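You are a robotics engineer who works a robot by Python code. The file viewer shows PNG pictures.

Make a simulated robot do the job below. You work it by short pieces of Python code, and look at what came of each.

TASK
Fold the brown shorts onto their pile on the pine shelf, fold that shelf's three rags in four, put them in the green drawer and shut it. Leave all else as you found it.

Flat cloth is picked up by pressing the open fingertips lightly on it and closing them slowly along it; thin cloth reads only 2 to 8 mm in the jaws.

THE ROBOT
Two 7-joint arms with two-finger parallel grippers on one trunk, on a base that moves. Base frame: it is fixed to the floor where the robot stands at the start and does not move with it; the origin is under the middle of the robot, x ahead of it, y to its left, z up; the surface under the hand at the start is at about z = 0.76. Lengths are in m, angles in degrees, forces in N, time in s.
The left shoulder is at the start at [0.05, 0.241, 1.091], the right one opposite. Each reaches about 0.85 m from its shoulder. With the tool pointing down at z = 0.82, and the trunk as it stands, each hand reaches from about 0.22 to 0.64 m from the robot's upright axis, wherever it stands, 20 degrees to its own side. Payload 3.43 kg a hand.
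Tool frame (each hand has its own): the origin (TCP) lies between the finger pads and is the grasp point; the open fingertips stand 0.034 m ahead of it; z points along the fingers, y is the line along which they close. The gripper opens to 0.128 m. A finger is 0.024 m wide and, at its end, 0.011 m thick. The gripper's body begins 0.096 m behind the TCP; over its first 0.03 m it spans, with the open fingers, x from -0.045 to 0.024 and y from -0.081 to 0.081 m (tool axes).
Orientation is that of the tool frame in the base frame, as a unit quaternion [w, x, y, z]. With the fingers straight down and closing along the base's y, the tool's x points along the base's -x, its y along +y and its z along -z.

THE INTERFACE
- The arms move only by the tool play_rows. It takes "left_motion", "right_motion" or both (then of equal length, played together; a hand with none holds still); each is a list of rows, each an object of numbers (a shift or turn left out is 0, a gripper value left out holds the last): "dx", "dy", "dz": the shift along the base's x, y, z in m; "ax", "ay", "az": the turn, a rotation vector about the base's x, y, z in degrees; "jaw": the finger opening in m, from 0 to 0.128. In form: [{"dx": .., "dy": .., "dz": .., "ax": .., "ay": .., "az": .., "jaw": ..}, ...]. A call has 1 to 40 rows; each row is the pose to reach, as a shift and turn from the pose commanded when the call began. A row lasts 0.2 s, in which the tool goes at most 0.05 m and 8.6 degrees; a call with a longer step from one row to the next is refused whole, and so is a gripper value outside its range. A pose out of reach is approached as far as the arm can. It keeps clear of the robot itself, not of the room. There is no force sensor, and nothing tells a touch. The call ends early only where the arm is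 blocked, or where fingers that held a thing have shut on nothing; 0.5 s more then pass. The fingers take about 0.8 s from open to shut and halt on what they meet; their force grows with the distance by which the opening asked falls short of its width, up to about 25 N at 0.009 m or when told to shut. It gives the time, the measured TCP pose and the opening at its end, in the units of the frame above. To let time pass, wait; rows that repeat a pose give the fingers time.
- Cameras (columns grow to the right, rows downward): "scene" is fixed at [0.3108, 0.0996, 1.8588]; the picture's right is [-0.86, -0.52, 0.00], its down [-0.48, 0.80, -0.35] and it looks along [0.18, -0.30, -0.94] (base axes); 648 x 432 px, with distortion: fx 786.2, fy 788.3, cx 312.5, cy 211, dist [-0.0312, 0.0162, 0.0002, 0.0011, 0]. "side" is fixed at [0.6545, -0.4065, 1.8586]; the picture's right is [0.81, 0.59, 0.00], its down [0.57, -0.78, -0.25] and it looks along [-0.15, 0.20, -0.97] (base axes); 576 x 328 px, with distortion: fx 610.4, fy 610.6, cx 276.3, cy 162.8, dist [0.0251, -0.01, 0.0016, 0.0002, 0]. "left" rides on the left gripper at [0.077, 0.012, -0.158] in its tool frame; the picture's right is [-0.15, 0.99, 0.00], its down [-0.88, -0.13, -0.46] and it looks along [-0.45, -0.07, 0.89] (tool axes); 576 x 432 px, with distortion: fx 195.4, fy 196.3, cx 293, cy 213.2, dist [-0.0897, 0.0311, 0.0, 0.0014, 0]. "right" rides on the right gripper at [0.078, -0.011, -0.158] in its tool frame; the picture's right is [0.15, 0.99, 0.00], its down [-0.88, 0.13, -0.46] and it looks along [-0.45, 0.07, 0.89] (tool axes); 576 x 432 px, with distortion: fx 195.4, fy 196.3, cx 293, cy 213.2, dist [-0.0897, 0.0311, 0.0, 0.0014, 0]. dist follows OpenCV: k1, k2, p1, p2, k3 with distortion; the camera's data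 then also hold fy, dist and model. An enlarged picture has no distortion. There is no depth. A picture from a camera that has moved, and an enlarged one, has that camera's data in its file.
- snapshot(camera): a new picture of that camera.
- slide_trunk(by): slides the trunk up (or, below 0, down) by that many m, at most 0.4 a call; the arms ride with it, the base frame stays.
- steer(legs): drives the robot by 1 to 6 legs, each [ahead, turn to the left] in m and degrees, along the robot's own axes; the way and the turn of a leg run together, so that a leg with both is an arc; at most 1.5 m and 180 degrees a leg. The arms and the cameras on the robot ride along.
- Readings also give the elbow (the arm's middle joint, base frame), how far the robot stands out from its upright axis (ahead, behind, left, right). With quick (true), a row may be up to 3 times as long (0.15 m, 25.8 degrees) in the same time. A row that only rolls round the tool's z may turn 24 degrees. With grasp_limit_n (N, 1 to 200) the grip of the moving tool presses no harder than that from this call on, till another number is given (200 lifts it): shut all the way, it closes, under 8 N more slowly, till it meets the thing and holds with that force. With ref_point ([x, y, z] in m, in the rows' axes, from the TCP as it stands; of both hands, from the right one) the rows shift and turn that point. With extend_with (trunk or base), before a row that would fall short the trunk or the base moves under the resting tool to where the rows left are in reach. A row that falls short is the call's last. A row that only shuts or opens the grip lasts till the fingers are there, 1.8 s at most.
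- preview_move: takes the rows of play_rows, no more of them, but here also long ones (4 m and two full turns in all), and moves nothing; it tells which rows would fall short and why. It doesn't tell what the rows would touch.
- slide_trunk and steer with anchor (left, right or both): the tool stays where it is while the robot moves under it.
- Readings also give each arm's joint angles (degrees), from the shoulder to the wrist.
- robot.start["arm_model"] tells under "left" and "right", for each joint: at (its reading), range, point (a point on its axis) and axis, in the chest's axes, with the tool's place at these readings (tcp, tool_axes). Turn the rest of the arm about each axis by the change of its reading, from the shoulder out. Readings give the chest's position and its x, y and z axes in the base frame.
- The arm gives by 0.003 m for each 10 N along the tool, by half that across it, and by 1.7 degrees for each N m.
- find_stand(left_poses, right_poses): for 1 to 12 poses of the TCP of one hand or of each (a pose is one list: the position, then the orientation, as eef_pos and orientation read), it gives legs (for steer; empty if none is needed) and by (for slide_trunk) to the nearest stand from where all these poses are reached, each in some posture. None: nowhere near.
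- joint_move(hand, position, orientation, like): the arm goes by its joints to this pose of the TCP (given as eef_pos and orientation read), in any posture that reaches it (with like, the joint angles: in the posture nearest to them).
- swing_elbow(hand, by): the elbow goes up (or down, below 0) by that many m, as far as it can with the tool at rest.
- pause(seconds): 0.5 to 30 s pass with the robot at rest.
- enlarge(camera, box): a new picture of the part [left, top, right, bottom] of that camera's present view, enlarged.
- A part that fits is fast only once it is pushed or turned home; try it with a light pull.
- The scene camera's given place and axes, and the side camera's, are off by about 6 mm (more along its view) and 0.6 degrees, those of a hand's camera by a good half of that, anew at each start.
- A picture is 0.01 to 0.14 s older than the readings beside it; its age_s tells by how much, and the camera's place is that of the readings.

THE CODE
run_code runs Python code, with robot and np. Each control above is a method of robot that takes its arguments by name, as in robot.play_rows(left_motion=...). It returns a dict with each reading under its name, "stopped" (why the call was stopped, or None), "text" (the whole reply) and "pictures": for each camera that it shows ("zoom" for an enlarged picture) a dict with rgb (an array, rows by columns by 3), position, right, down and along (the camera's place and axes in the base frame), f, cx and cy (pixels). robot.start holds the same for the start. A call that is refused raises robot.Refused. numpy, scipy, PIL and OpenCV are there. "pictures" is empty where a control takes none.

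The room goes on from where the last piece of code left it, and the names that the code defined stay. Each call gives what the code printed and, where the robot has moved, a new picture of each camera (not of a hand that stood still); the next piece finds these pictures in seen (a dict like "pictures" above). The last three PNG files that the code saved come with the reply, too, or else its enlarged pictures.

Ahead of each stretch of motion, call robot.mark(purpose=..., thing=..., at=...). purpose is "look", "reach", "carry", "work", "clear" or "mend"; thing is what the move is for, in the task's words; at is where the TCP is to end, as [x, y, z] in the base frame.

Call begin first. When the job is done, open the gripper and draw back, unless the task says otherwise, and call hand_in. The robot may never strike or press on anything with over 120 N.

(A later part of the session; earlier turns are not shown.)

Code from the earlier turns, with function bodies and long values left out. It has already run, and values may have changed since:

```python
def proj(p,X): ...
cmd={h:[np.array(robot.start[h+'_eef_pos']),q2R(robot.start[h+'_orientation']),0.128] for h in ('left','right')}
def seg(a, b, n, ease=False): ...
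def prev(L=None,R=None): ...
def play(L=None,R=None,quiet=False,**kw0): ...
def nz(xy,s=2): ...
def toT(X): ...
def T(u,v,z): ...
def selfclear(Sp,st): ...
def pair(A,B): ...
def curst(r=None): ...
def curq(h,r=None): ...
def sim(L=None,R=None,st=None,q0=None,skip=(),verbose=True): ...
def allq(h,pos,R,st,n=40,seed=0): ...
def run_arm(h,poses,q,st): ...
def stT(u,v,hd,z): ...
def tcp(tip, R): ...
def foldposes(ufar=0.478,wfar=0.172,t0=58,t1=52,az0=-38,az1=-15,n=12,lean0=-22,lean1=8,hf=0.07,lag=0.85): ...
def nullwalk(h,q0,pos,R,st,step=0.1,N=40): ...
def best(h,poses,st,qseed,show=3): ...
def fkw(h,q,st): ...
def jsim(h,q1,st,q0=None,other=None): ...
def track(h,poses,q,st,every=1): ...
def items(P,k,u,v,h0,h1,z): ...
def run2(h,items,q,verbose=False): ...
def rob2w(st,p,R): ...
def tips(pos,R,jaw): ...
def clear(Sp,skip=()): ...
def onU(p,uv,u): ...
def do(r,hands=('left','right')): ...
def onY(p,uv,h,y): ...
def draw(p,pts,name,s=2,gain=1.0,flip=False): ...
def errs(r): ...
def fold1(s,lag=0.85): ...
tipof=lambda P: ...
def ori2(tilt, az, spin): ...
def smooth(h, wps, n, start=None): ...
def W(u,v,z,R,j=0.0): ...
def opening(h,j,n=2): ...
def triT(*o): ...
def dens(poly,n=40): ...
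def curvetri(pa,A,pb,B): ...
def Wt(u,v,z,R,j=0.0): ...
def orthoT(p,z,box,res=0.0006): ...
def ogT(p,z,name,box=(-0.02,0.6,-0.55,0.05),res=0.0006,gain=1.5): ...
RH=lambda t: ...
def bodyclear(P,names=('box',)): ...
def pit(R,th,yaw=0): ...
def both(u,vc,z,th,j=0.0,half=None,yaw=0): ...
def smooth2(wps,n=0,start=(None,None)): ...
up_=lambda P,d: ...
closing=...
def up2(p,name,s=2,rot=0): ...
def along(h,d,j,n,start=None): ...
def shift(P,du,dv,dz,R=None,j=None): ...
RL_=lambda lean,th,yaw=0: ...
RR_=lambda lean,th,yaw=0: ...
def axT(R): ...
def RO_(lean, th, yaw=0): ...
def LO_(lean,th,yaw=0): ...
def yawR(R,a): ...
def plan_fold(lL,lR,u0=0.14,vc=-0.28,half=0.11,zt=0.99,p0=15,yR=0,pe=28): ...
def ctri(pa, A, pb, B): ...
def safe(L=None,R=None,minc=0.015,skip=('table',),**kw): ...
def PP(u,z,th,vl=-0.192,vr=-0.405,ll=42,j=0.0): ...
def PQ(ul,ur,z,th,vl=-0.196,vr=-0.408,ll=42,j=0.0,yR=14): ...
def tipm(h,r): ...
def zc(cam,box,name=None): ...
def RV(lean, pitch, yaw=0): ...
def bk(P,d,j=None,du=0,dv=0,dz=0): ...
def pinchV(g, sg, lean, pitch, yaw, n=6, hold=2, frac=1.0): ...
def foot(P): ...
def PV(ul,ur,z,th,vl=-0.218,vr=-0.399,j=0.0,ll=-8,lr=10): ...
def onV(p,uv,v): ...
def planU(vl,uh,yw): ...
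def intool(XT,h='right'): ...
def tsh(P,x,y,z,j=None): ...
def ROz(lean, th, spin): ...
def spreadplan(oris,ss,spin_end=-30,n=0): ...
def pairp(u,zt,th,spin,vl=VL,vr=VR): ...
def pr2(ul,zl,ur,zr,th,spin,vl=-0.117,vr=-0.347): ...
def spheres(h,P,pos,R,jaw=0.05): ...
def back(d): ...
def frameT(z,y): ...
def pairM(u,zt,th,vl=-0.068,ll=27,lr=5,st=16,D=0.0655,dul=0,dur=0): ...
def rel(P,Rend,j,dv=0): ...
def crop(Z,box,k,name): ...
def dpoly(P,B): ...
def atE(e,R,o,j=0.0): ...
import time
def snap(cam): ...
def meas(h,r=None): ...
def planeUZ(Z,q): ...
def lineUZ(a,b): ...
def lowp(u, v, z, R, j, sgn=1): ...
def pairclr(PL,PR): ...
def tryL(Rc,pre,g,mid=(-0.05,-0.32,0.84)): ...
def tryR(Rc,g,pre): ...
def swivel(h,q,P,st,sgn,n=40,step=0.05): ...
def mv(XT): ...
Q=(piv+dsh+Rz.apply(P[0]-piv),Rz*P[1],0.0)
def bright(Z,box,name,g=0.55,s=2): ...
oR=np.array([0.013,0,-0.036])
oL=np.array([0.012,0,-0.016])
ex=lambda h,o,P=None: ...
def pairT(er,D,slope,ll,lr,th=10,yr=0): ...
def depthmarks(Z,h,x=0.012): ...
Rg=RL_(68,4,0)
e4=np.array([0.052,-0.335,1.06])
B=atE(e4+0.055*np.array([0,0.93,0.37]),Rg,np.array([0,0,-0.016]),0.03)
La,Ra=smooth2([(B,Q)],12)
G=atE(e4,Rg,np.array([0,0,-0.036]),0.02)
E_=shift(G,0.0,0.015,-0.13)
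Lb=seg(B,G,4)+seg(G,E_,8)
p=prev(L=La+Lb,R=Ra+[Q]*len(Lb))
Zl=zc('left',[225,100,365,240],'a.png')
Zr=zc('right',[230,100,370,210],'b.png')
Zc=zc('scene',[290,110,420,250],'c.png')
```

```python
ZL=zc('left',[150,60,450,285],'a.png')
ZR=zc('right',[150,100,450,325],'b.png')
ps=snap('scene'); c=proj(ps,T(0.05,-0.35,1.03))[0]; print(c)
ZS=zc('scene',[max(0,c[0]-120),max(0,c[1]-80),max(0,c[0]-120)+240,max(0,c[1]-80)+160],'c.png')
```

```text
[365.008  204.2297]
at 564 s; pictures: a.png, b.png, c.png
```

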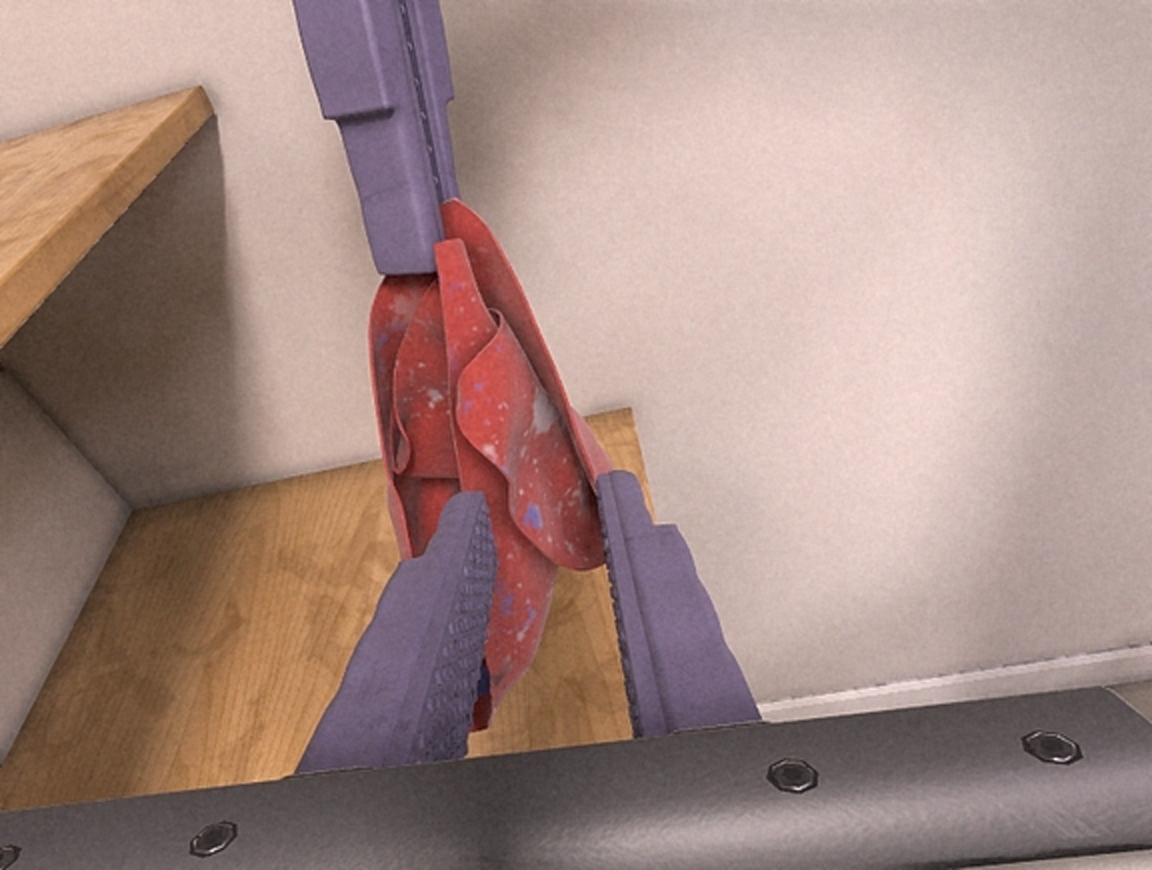

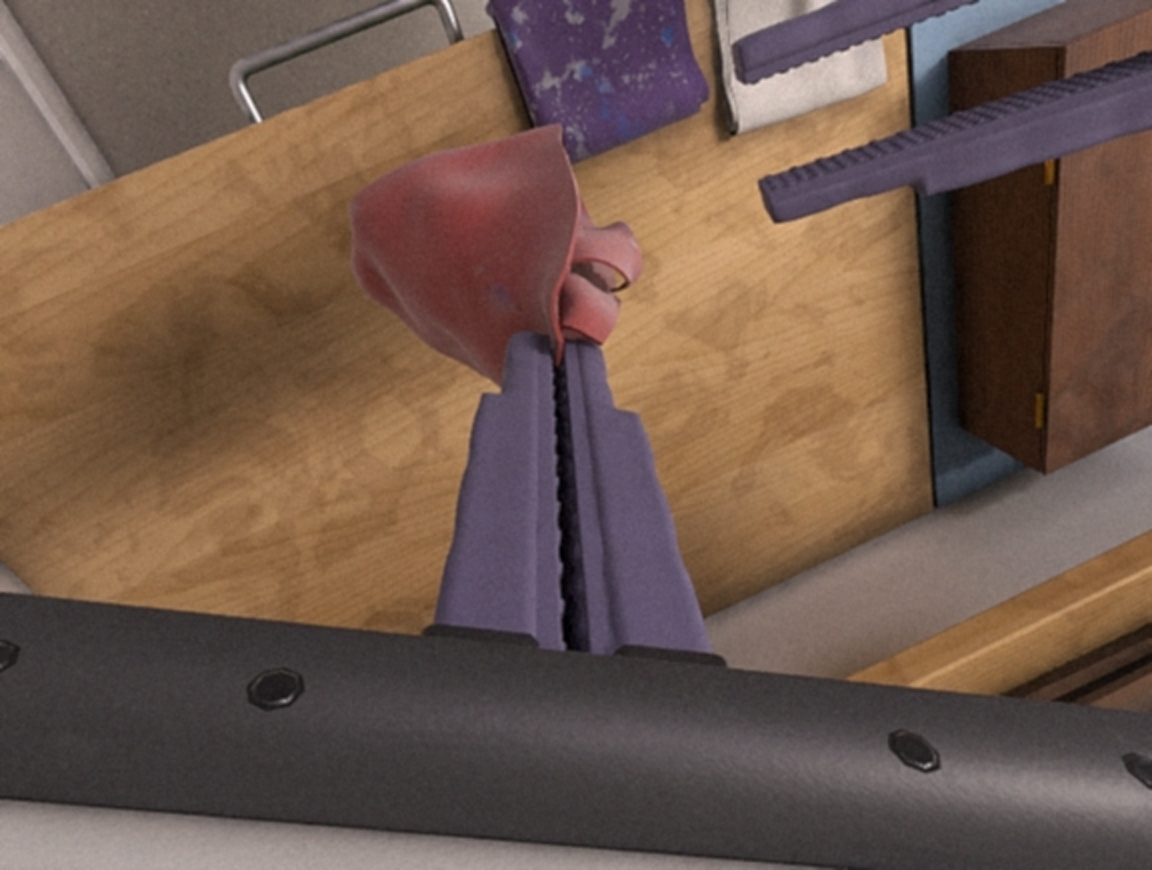

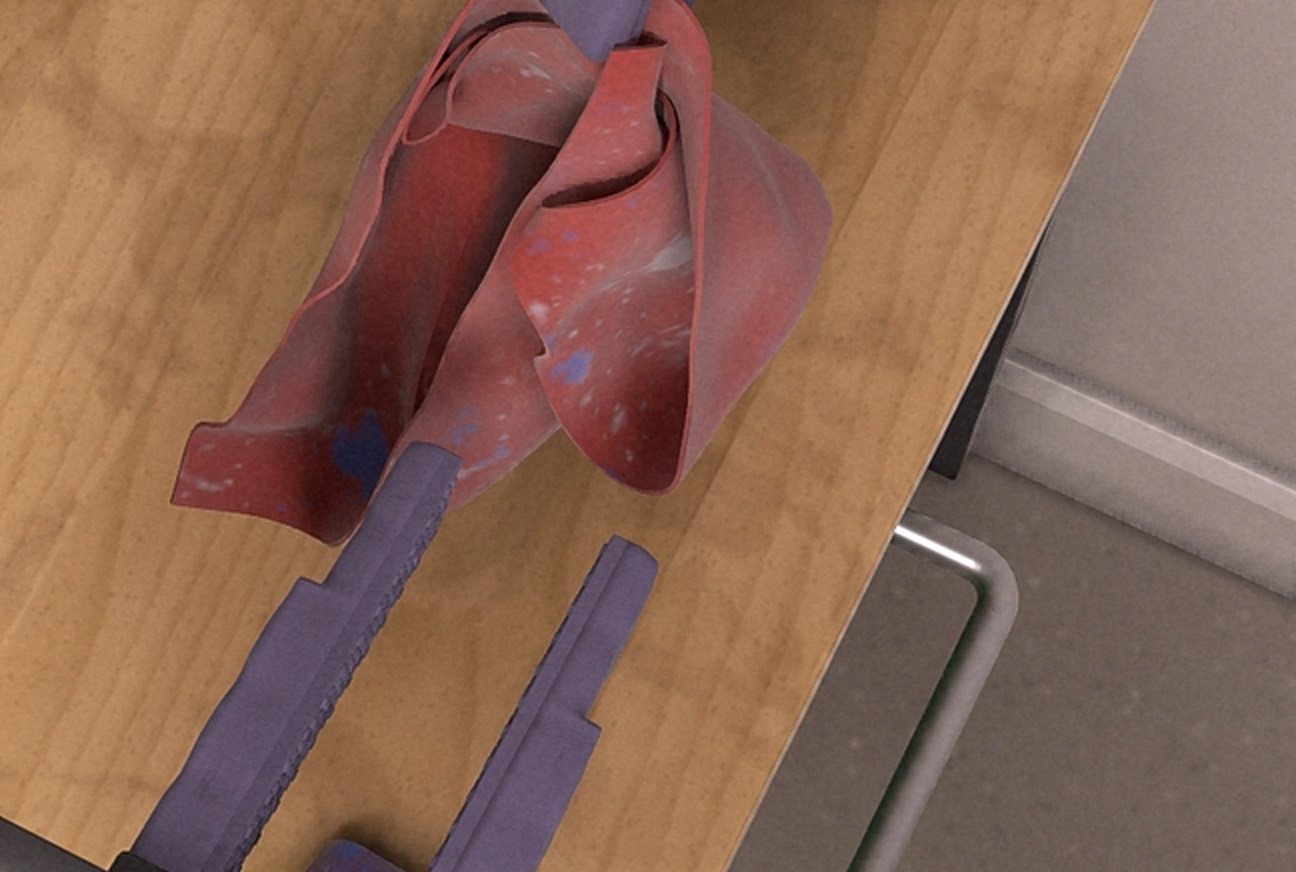

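```python
for nm,a,b in [('top near',(463,240),(660,43)),('top far',(440,240),(612,47)),('loop top',(497,310),(665,95)),('loop far',(458,375),(545,205)),('bump',(510,490),(540,355)),('F',(590,568),(660,492)),('inner low',(457,410),(513,255))]:
    X,e=triT((ZL,nz(a)),(ZS,nz(b))); print(nm,X,e,intool(X))
print('CD'); ctri(ZL,[(441,270),(445,320),(449,370),(455,430),(462,488)],ZS,[(612,47),(580,120),(520,210),(470,300),(420,400),(385,480)])
print('AD'); ctri(ZL,[(385,280),(370,340),(378,420),(390,490),(402,555)],ZS,[(470,0),(420,75),(385,160),(378,210),(350,265),(305,305),(260,375),(230,420)])
ZL2=zc('left',[230,100,330,175],'a.png')
ZS2=zc('scene',[325,110,385,150],'b.png')
ZR2=zc('right',[255,140,335,200],'c.png')
```

```text
top near [ 0.0647 -0.3789  1.1303] [0.0001 0.0001] [ 0.0192  0.0062 -0.0136]
top far [ 0.0712 -0.3722  1.1345] [0.0005 0.0005] [ 0.0167  0.016  -0.0155]
loop top [ 0.0618 -0.3815  1.1043] [0.001 0.001] [ 0.0197 -0.0036  0.0108]
loop far [ 0.0744 -0.3513  1.1008] [0.0004 0.0004] [0.0224 0.0272 0.0222]
bump [ 0.0674 -0.3378  1.0607] [0.0005 0.0005] [0.0334 0.0258 0.0636]
F [ 0.0425 -0.3408  1.0097] [0.0047 0.0047] [ 0.0524 -0.0004  0.1103]
inner low [ 0.0764 -0.3416  1.0944] [0.0004 0.0004] [0.0248 0.0348 0.0308]
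CD
(441, 270) [ 0.072 -0.366  1.128] 0.0
(445, 320) [ 0.074 -0.356  1.117] 0.0
(449, 370) [ 0.077 -0.352  1.103] 0.0
(455, 430) [ 0.081 -0.346  1.084] 0.0
(462, 488) [ 0.084 -0.339  1.065] 0.0
AD
(385, 280) [ 0.097 -0.374  1.126] 0.0047
(370, 340) [ 0.106 -0.377  1.106] 0.0
(378, 420) [ 0.111 -0.363  1.083] 0.0
(390, 490) [ 0.108 -0.337  1.072] 0.0
(402, 555) [ 0.117 -0.34   1.037] 0.0
at 564 s; pictures: a.png, b.png, c.png
```

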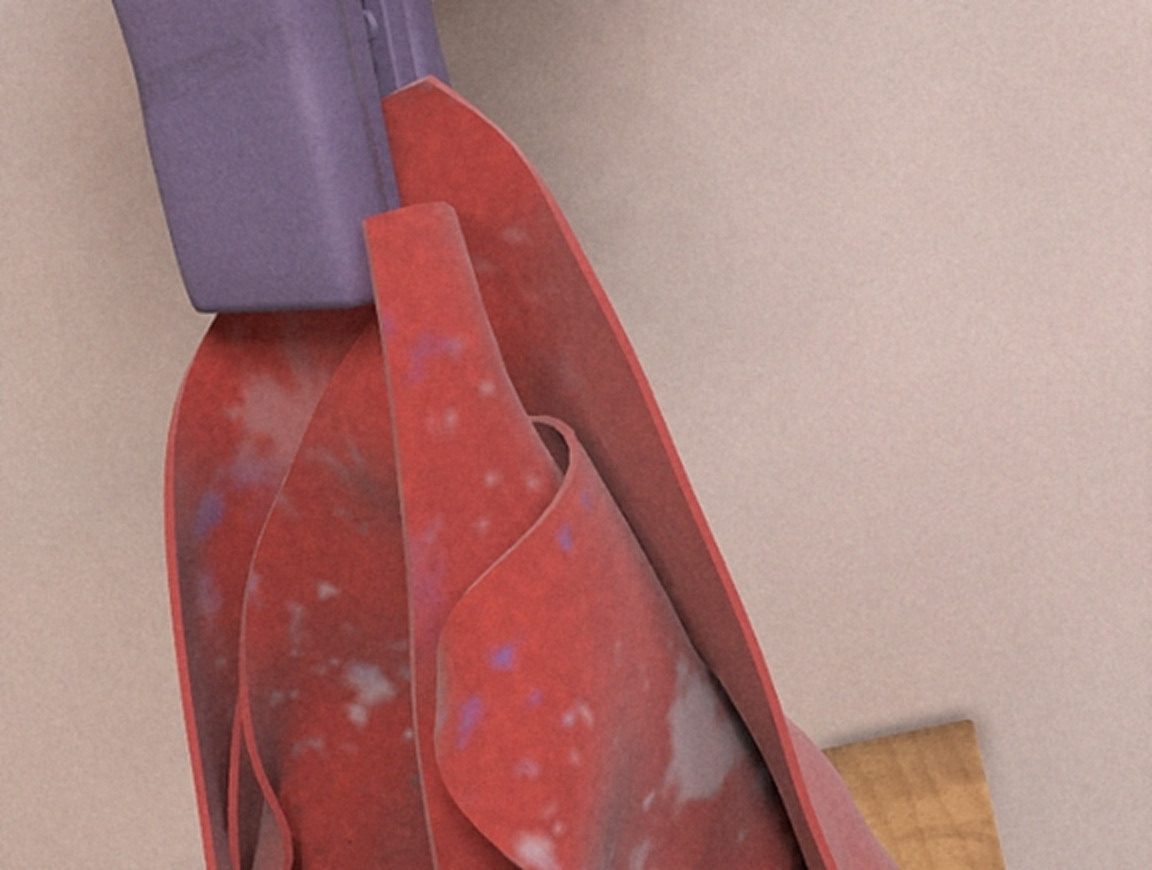

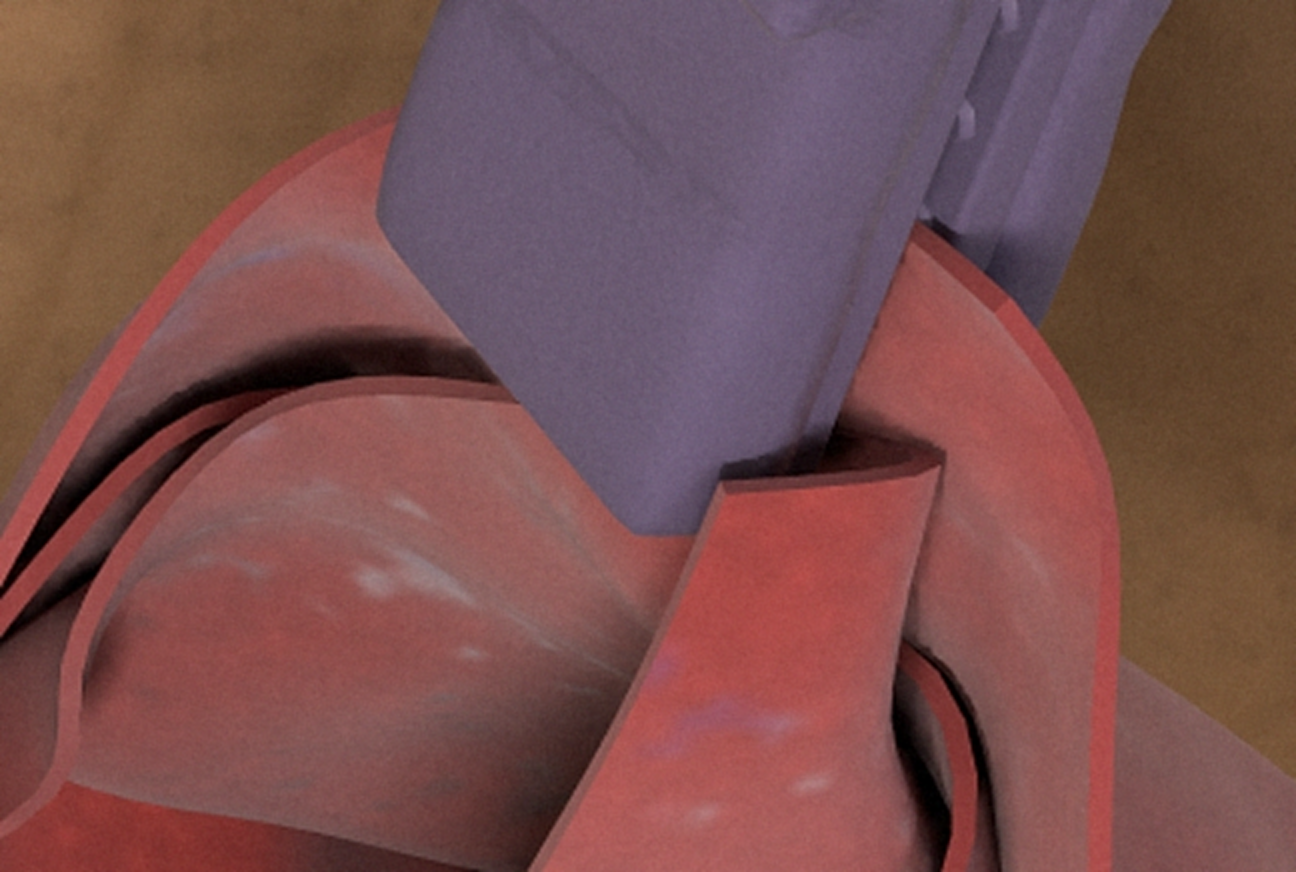

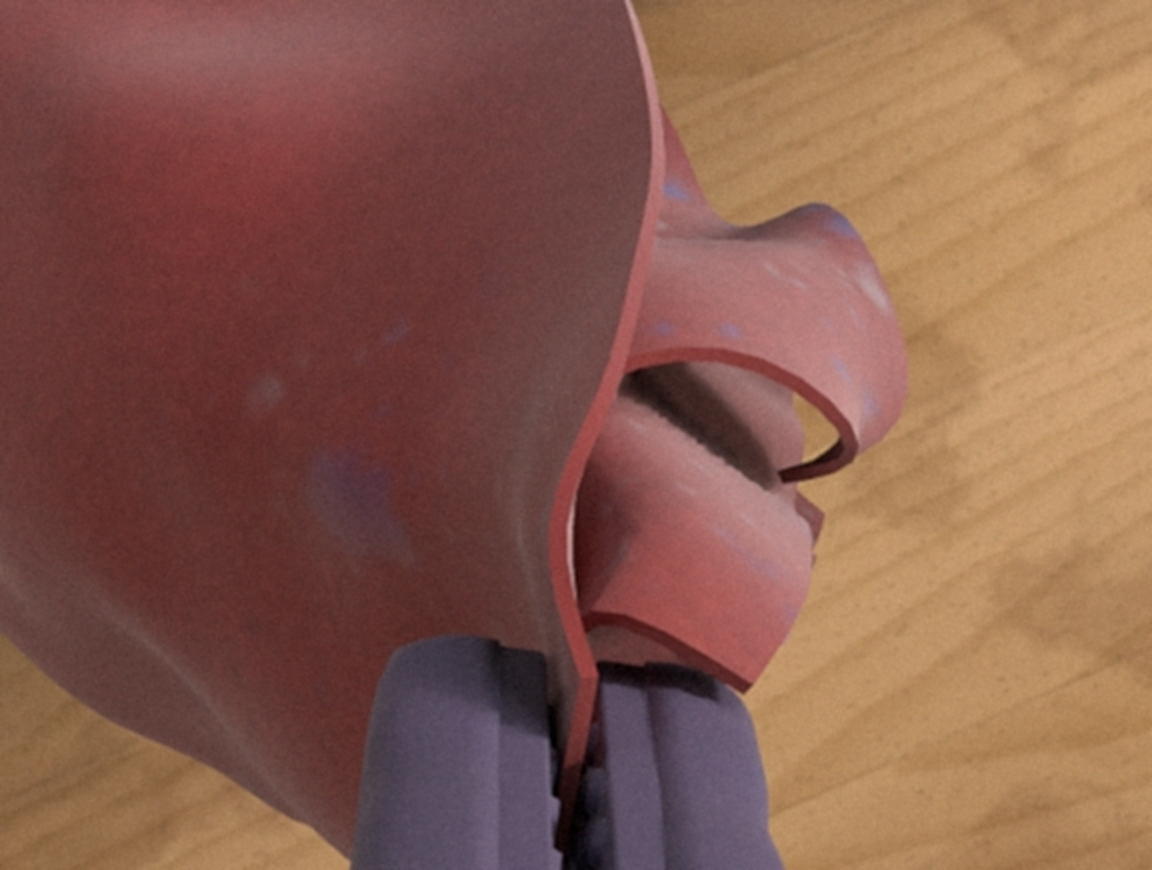

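```python
Ra=RL_(66,2)
G=W(0.077,-0.370,1.076,Ra,0.032)
d=axT(Ra)[2]
pre=W(*(np.array([0.077,-0.370,1.076])-0.045*d),Ra,0.032)
L=smooth('left',[pre,G],6)
safe(L=L,skip=('table','red'),minc=0.008)
robot.mark(purpose='mend',thing='red rag',at=G[0].tolist())
play(L=L)
ZL=zc('left',[170,110,430,305],'a.png'); ZS=zc('scene',[285,115,465,235],'b.png')
```

```text
{'pair': (0.032, 5)} n 6
  q {'left': array([ 71.,  12., -63.,  65., -69.,  54., -55.]), 'right': array([  97.,   30.,  -72.,   65.,  -84.,  100., -118.])}
t 565.8 stopped None base [-0.1286, -0.0897, 1.7] chest [-0.1285, -0.0858, 1.2267] out [0.64, 0.28, 0.36, 0.45]
  left [0.45, -0.1945, 1.0899] z_t [ 0.08 -0.91 -0.41] gap 0.0311 elbow [0.206, 0.213, 1.134] q [70.7, 12.4, -62.7, 65.3, -69.1, 53.5, -55.1]
  right [0.4573, -0.2531, 1.1481] z_t [ 0.07  0.24 -0.97] gap 0.0021 elbow [0.205, -0.459, 1.266] q [96.9, 30.5, -72.2, 65.1, -84.5, 100.3, -117.5]
at 567 s; pictures: scene, left, side, a.png, b.png
```

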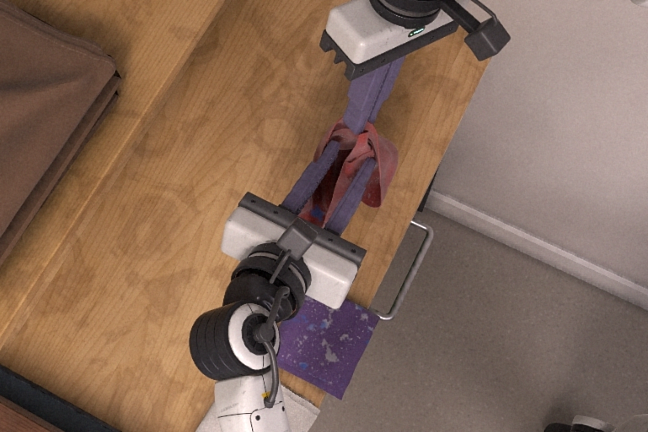

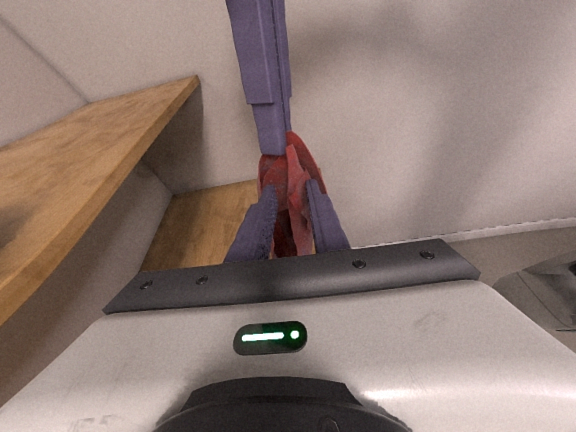

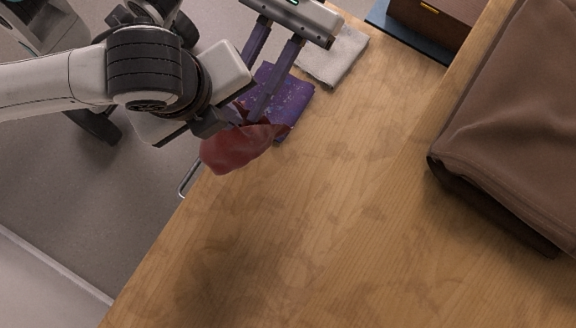

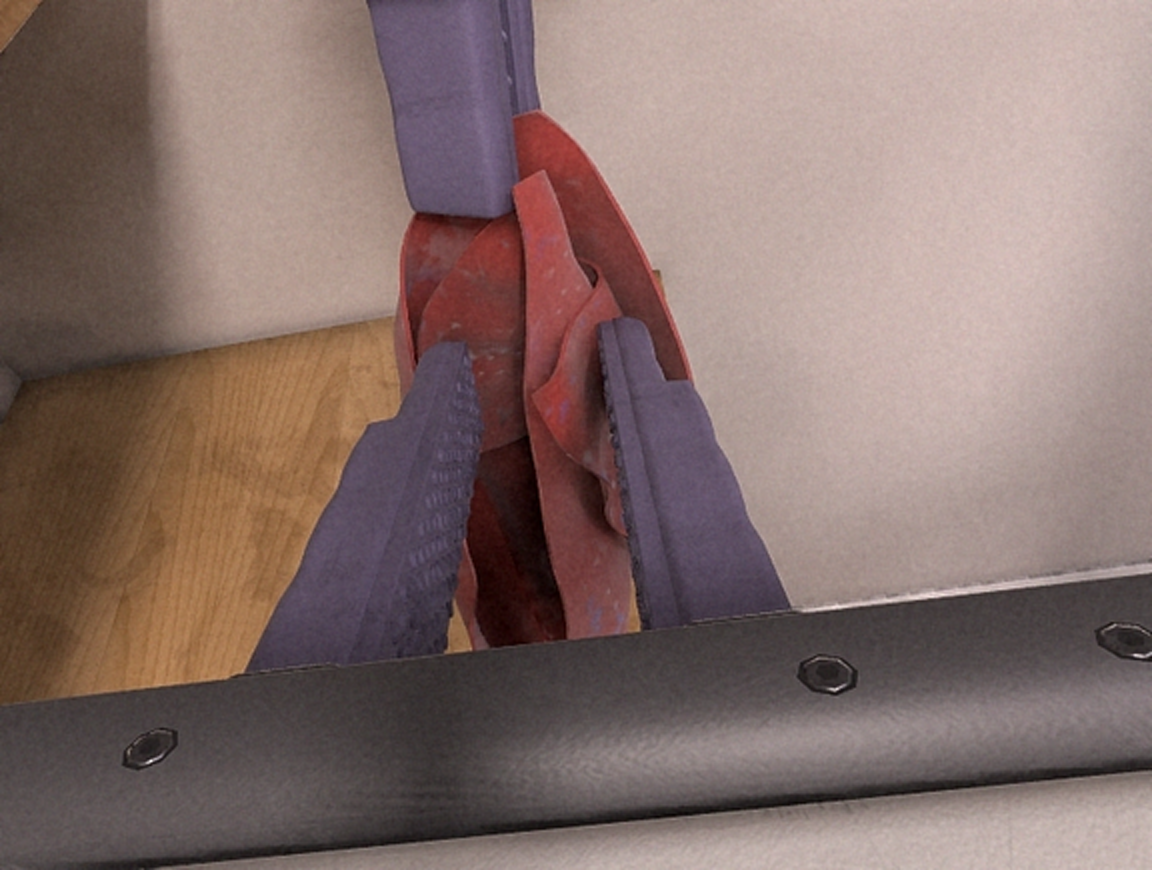

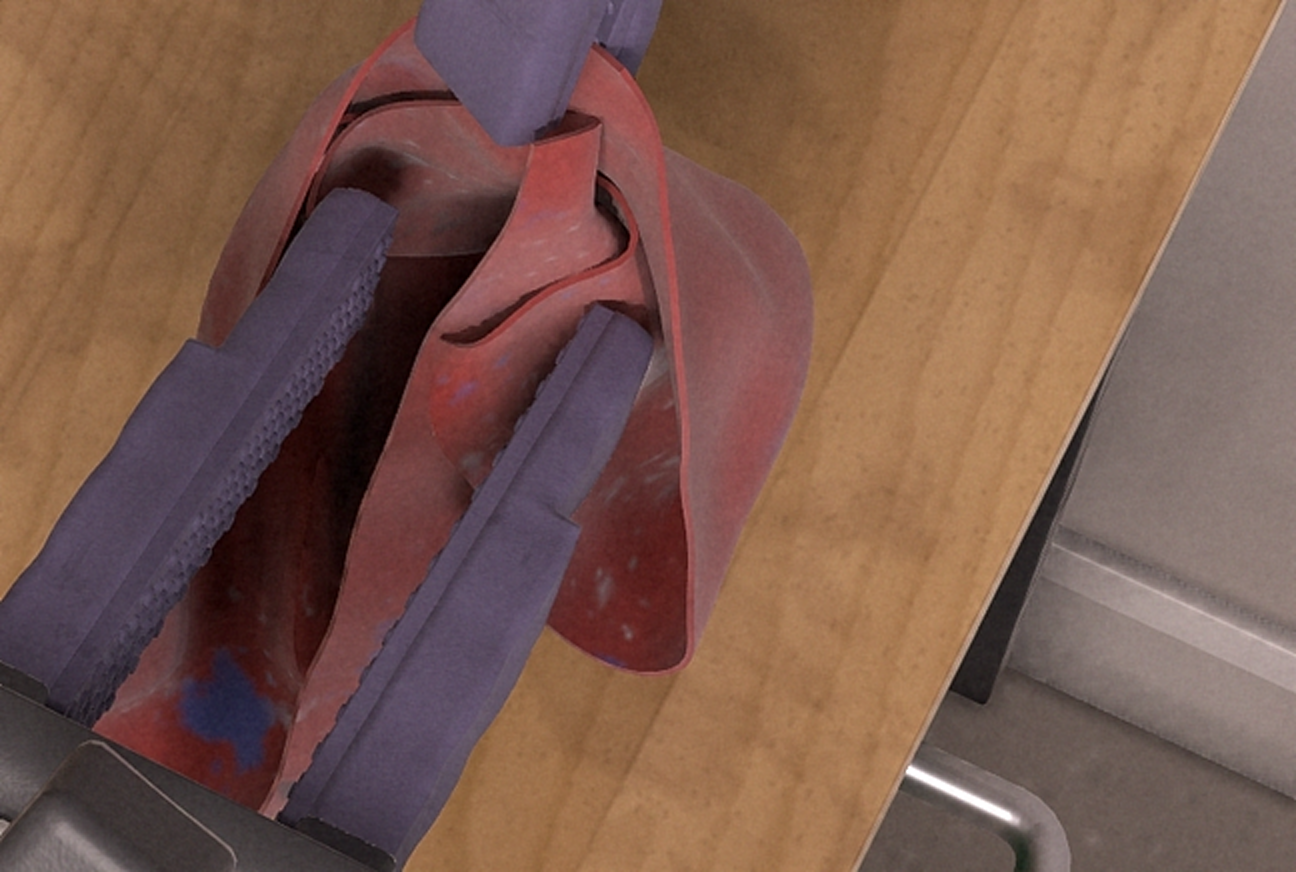

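```python
robot.mark(purpose='mend',thing='red rag',at=shift(cmd['left'],0,0.04,-0.06)[0].tolist())
play(L=closing('left',n=4,hold=1,dz=0))
Q=tuple(cmd['right'])
play(R=seg(Q,shift(Q,0,-0.002,0.008),2),grasp_limit_n=4)
P=tuple(cmd['left'])
L=seg(P,shift(P,0,0.04,-0.058),6,ease=True)
safe(L=L,skip=('table','red'))
play(L=L)
ZL=zc('left',[150,40,450,265],'a.png'); ZS=zc('scene',[285,115,465,235],'b.png')
```

```text
t 568.4 stopped None base [-0.1286, -0.0897, 1.7] chest [-0.1285, -0.0859, 1.2267] out [0.64, 0.28, 0.36, 0.45]
  left [0.4505, -0.1946, 1.0899] z_t [ 0.08 -0.91 -0.41] gap 0.0028 elbow [0.206, 0.213, 1.134] q [70.8, 12.3, -62.7, 65.2, -69.1, 53.6, -55.2]
  right [0.4573, -0.2532, 1.148] z_t [ 0.07  0.24 -0.97] gap 0.0021 elbow [0.205, -0.459, 1.266] q [96.9, 30.5, -72.2, 65.2, -84.6, 100.3, -117.5]
t 569.1 stopped None base [-0.1286, -0.0897, 1.7] chest [-0.1285, -0.0859, 1.2267] out [0.64, 0.28, 0.36, 0.45]
  left [0.4504, -0.1946, 1.0903] z_t [ 0.08 -0.91 -0.4 ] gap 0.0028 elbow [0.206, 0.213, 1.134] q [70.7, 12.3, -62.6, 65.2, -69.0, 53.5, -55.2]
  right [0.4573, -0.2547, 1.1555] z_t [ 0.06  0.24 -0.97] gap 0.0024 elbow [0.206, -0.458, 1.27] q [97.7, 30.2, -72.0, 64.2, -84.3, 101.2, -118.3]
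{'pair': (0.046, 0)} n 6
  q {'left': array([ 64.,  17., -62.,  66., -68.,  54., -63.]), 'right': array([  98.,   30.,  -72.,   64.,  -84.,  101., -118.])}
t 570.7 stopped None base [-0.1286, -0.0897, 1.7] chest [-0.1285, -0.0858, 1.2267] out [0.63, 0.28, 0.39, 0.45]
  left [0.4472, -0.1542, 1.0319] z_t [ 0.08 -0.91 -0.41] gap 0.0028 elbow [0.187, 0.239, 1.102] q [63.6, 17.3, -61.5, 66.8, -67.6, 53.8, -63.0]
  right [0.4573, -0.2549, 1.1558] z_t [ 0.06  0.24 -0.97] gap 0.0021 elbow [0.206, -0.458, 1.27] q [97.8, 30.1, -72.0, 64.1, -84.3, 101.2, -118.4]
at 572 s; pictures: scene, right, left, side, a.png, b.png
```

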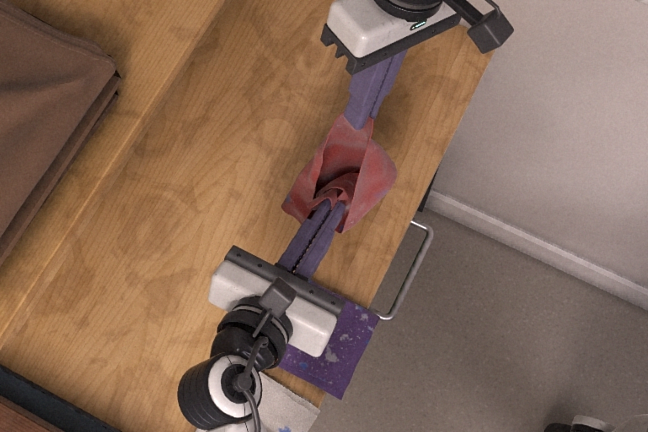

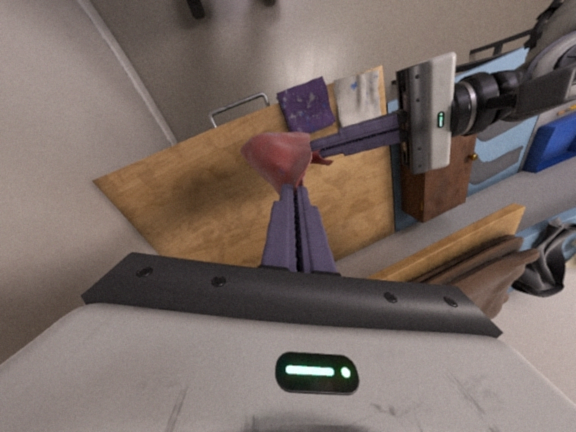

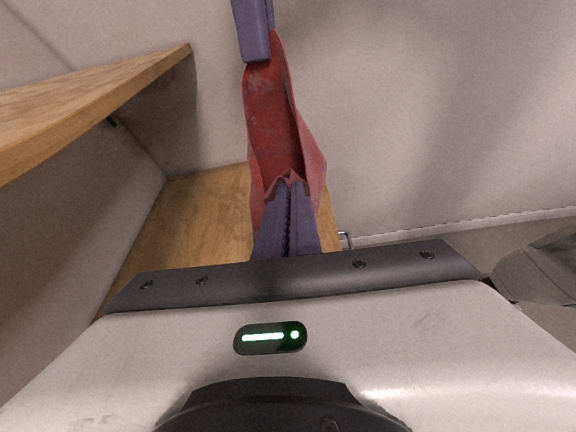

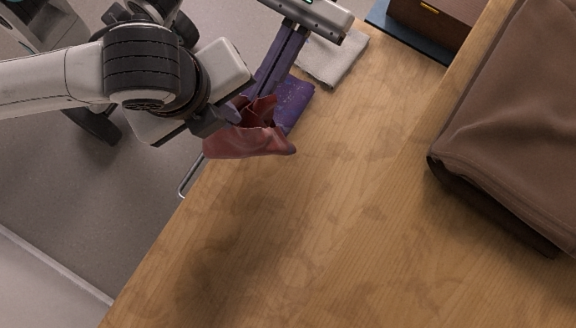

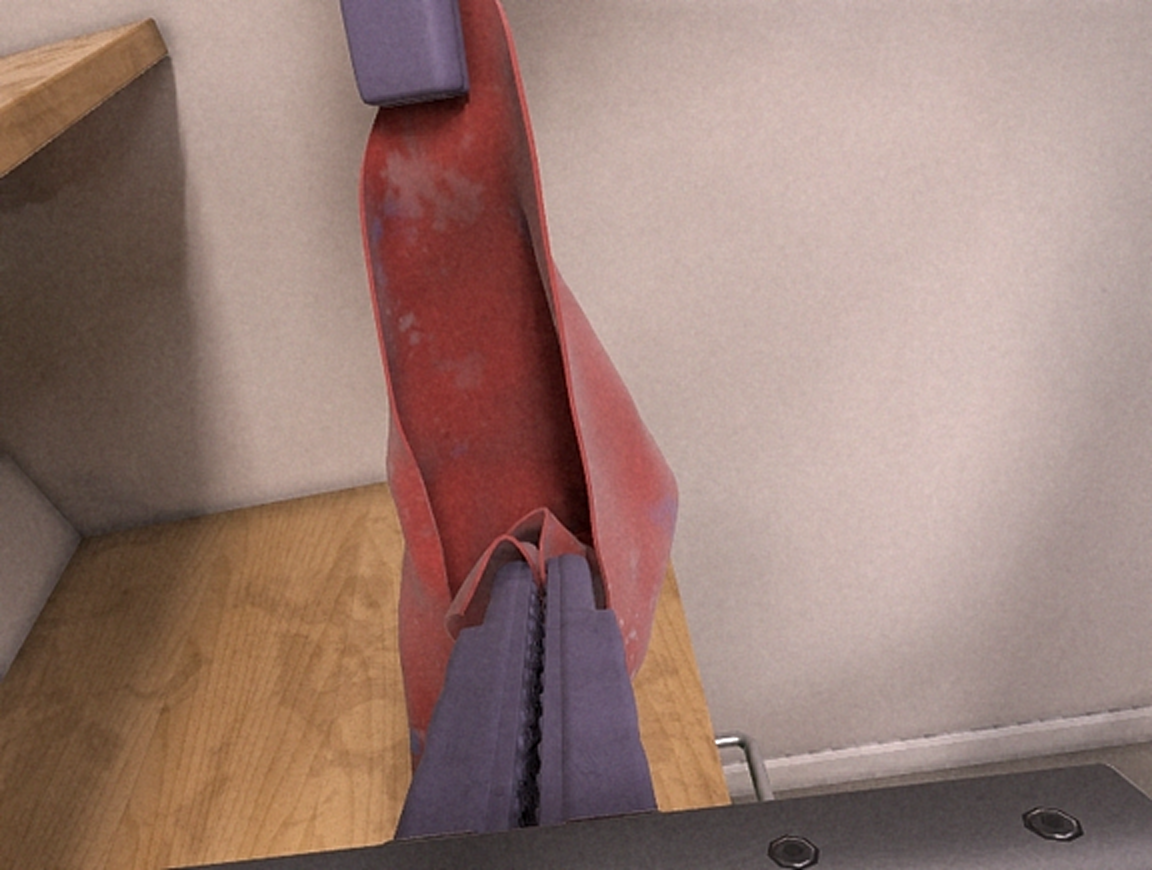

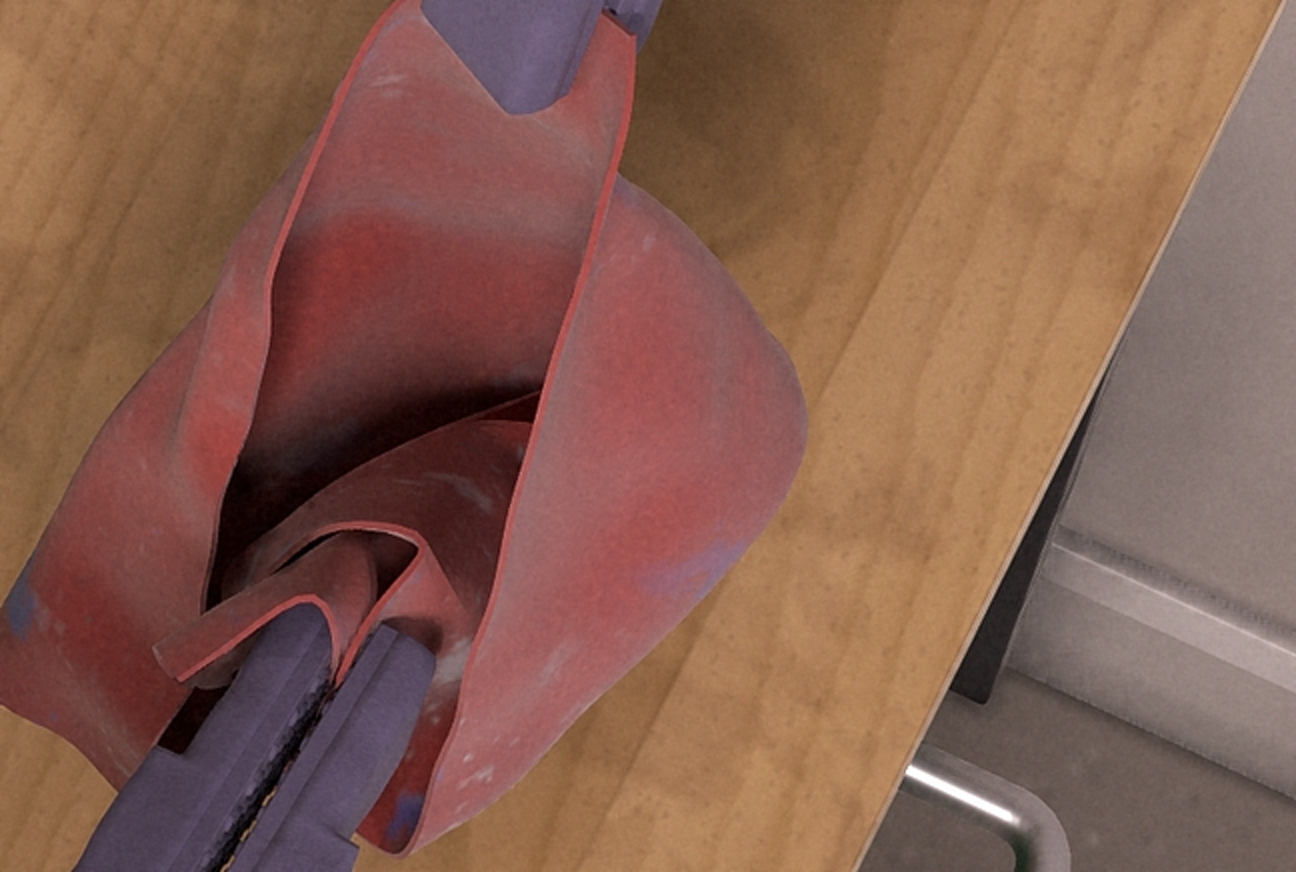

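```python
P=tuple(cmd['left'])
wps=[shift(P,0,0.008,-0.022,j=0.0),shift(P,0,0.022,-0.026,j=0.024),shift(P,-0.004,0.05,-0.005,j=0.03),W(0.058,-0.290,1.075,RL_(68,4),0.03)]
L=seg(P,wps[0],2)+seg(wps[0],wps[1],3)+smooth('left',wps[2:],4,start=wps[1])
safe(L=L,skip=('table','red'))
robot.mark(purpose='mend',thing='red rag',at=L[-1][0].tolist())
play(L=L)
ZL=zc('left',[150,60,450,285],'a.png'); ZS=zc('scene',[265,115,475,255],'b.png')
```

```text
{} n 9
  q {'left': array([ 65.,  26., -59.,  79., -66.,  54., -58.]), 'right': array([  98.,   30.,  -72.,   64.,  -84.,  101., -118.])}
t 573.9 stopped None base [-0.1286, -0.0897, 1.7] chest [-0.1284, -0.0858, 1.2267] out [0.62, 0.28, 0.44, 0.45]
  left [0.4255, -0.1151, 1.0875] z_t [ 0.1  -0.92 -0.37] gap 0.0311 elbow [0.173, 0.287, 1.114] q [64.5, 26.7, -58.5, 79.9, -66.6, 54.2, -57.2]
  right [0.4574, -0.2548, 1.1558] z_t [ 0.06  0.24 -0.97] gap 0.0021 elbow [0.206, -0.458, 1.27] q [97.8, 30.1, -72.0, 64.1, -84.3, 101.2, -118.4]
at 575 s; pictures: scene, left, side, a.png, b.png
```

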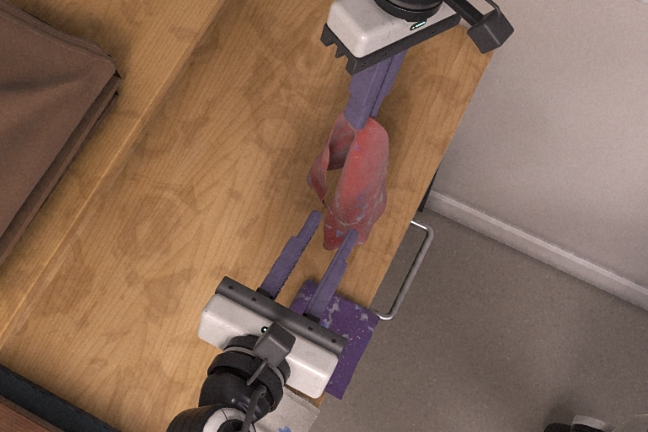

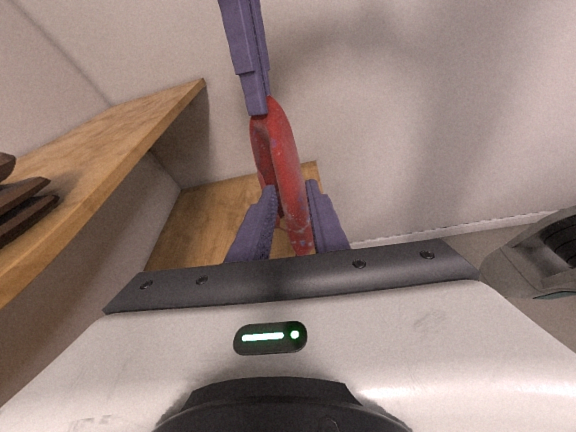

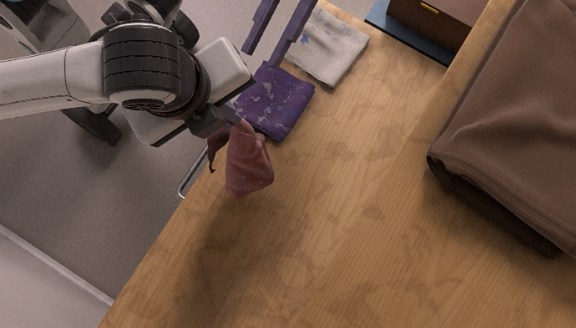

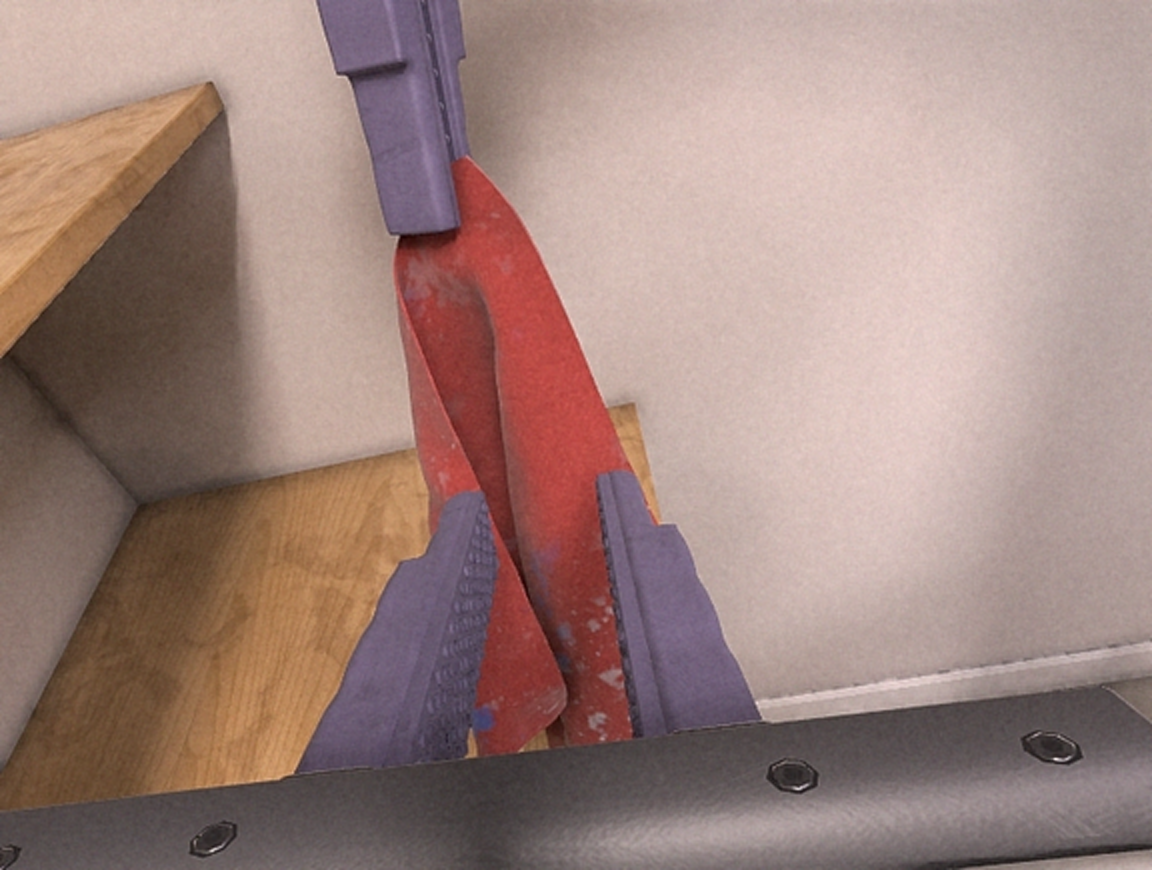

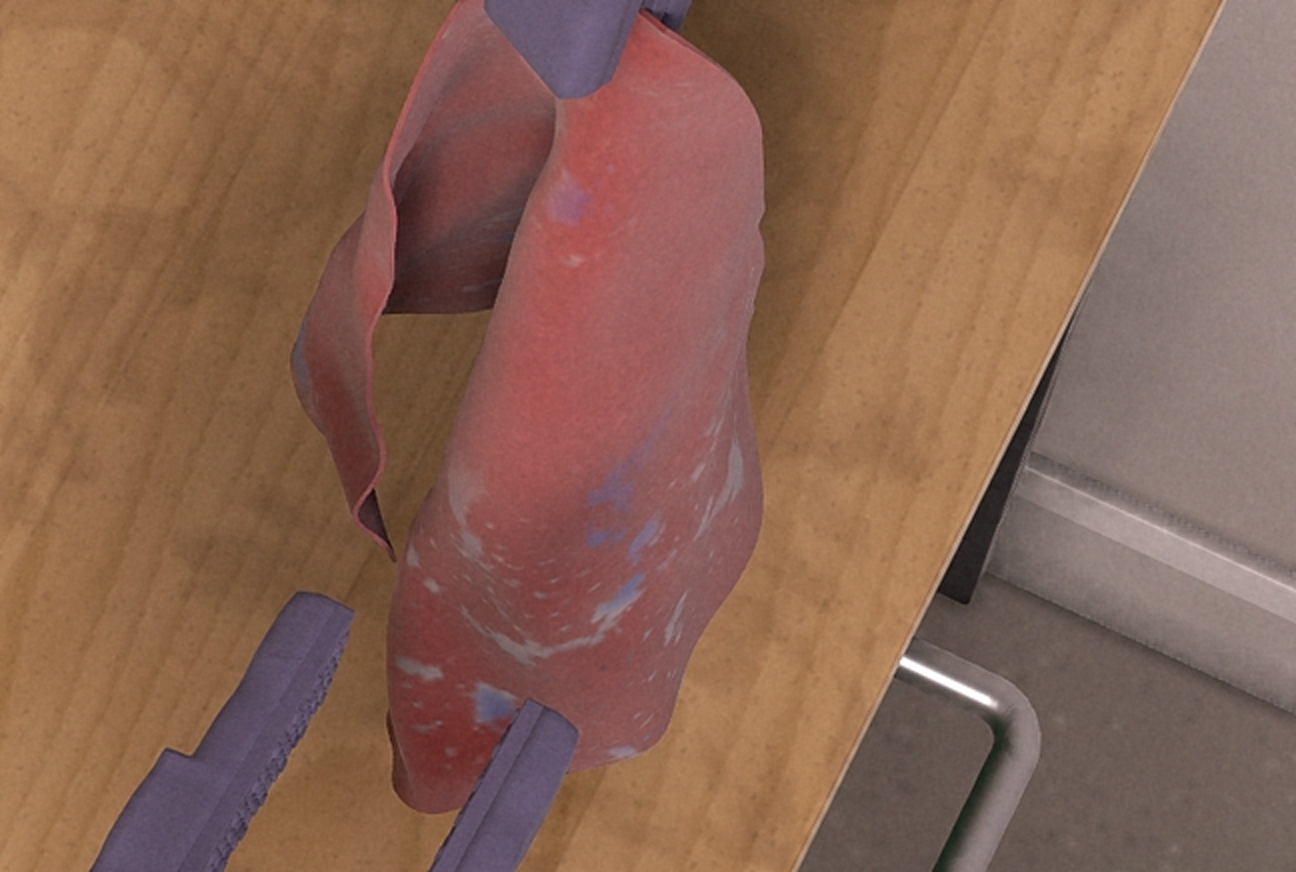

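```python
ZR=zc('right',[200,100,380,235],'a.png')
pd=snap('side'); c=proj(pd,T(0.06,-0.37,1.03))[0]; print(c)
ZD=zc('side',[c[0]-80,c[1]-50,c[0]+80,c[1]+41],'b.png')
ZL=zc('left',[220,80,380,200],'c.png')
```

```text
[228.0137 124.0379]
at 579 s; pictures: a.png, b.png, c.png
```

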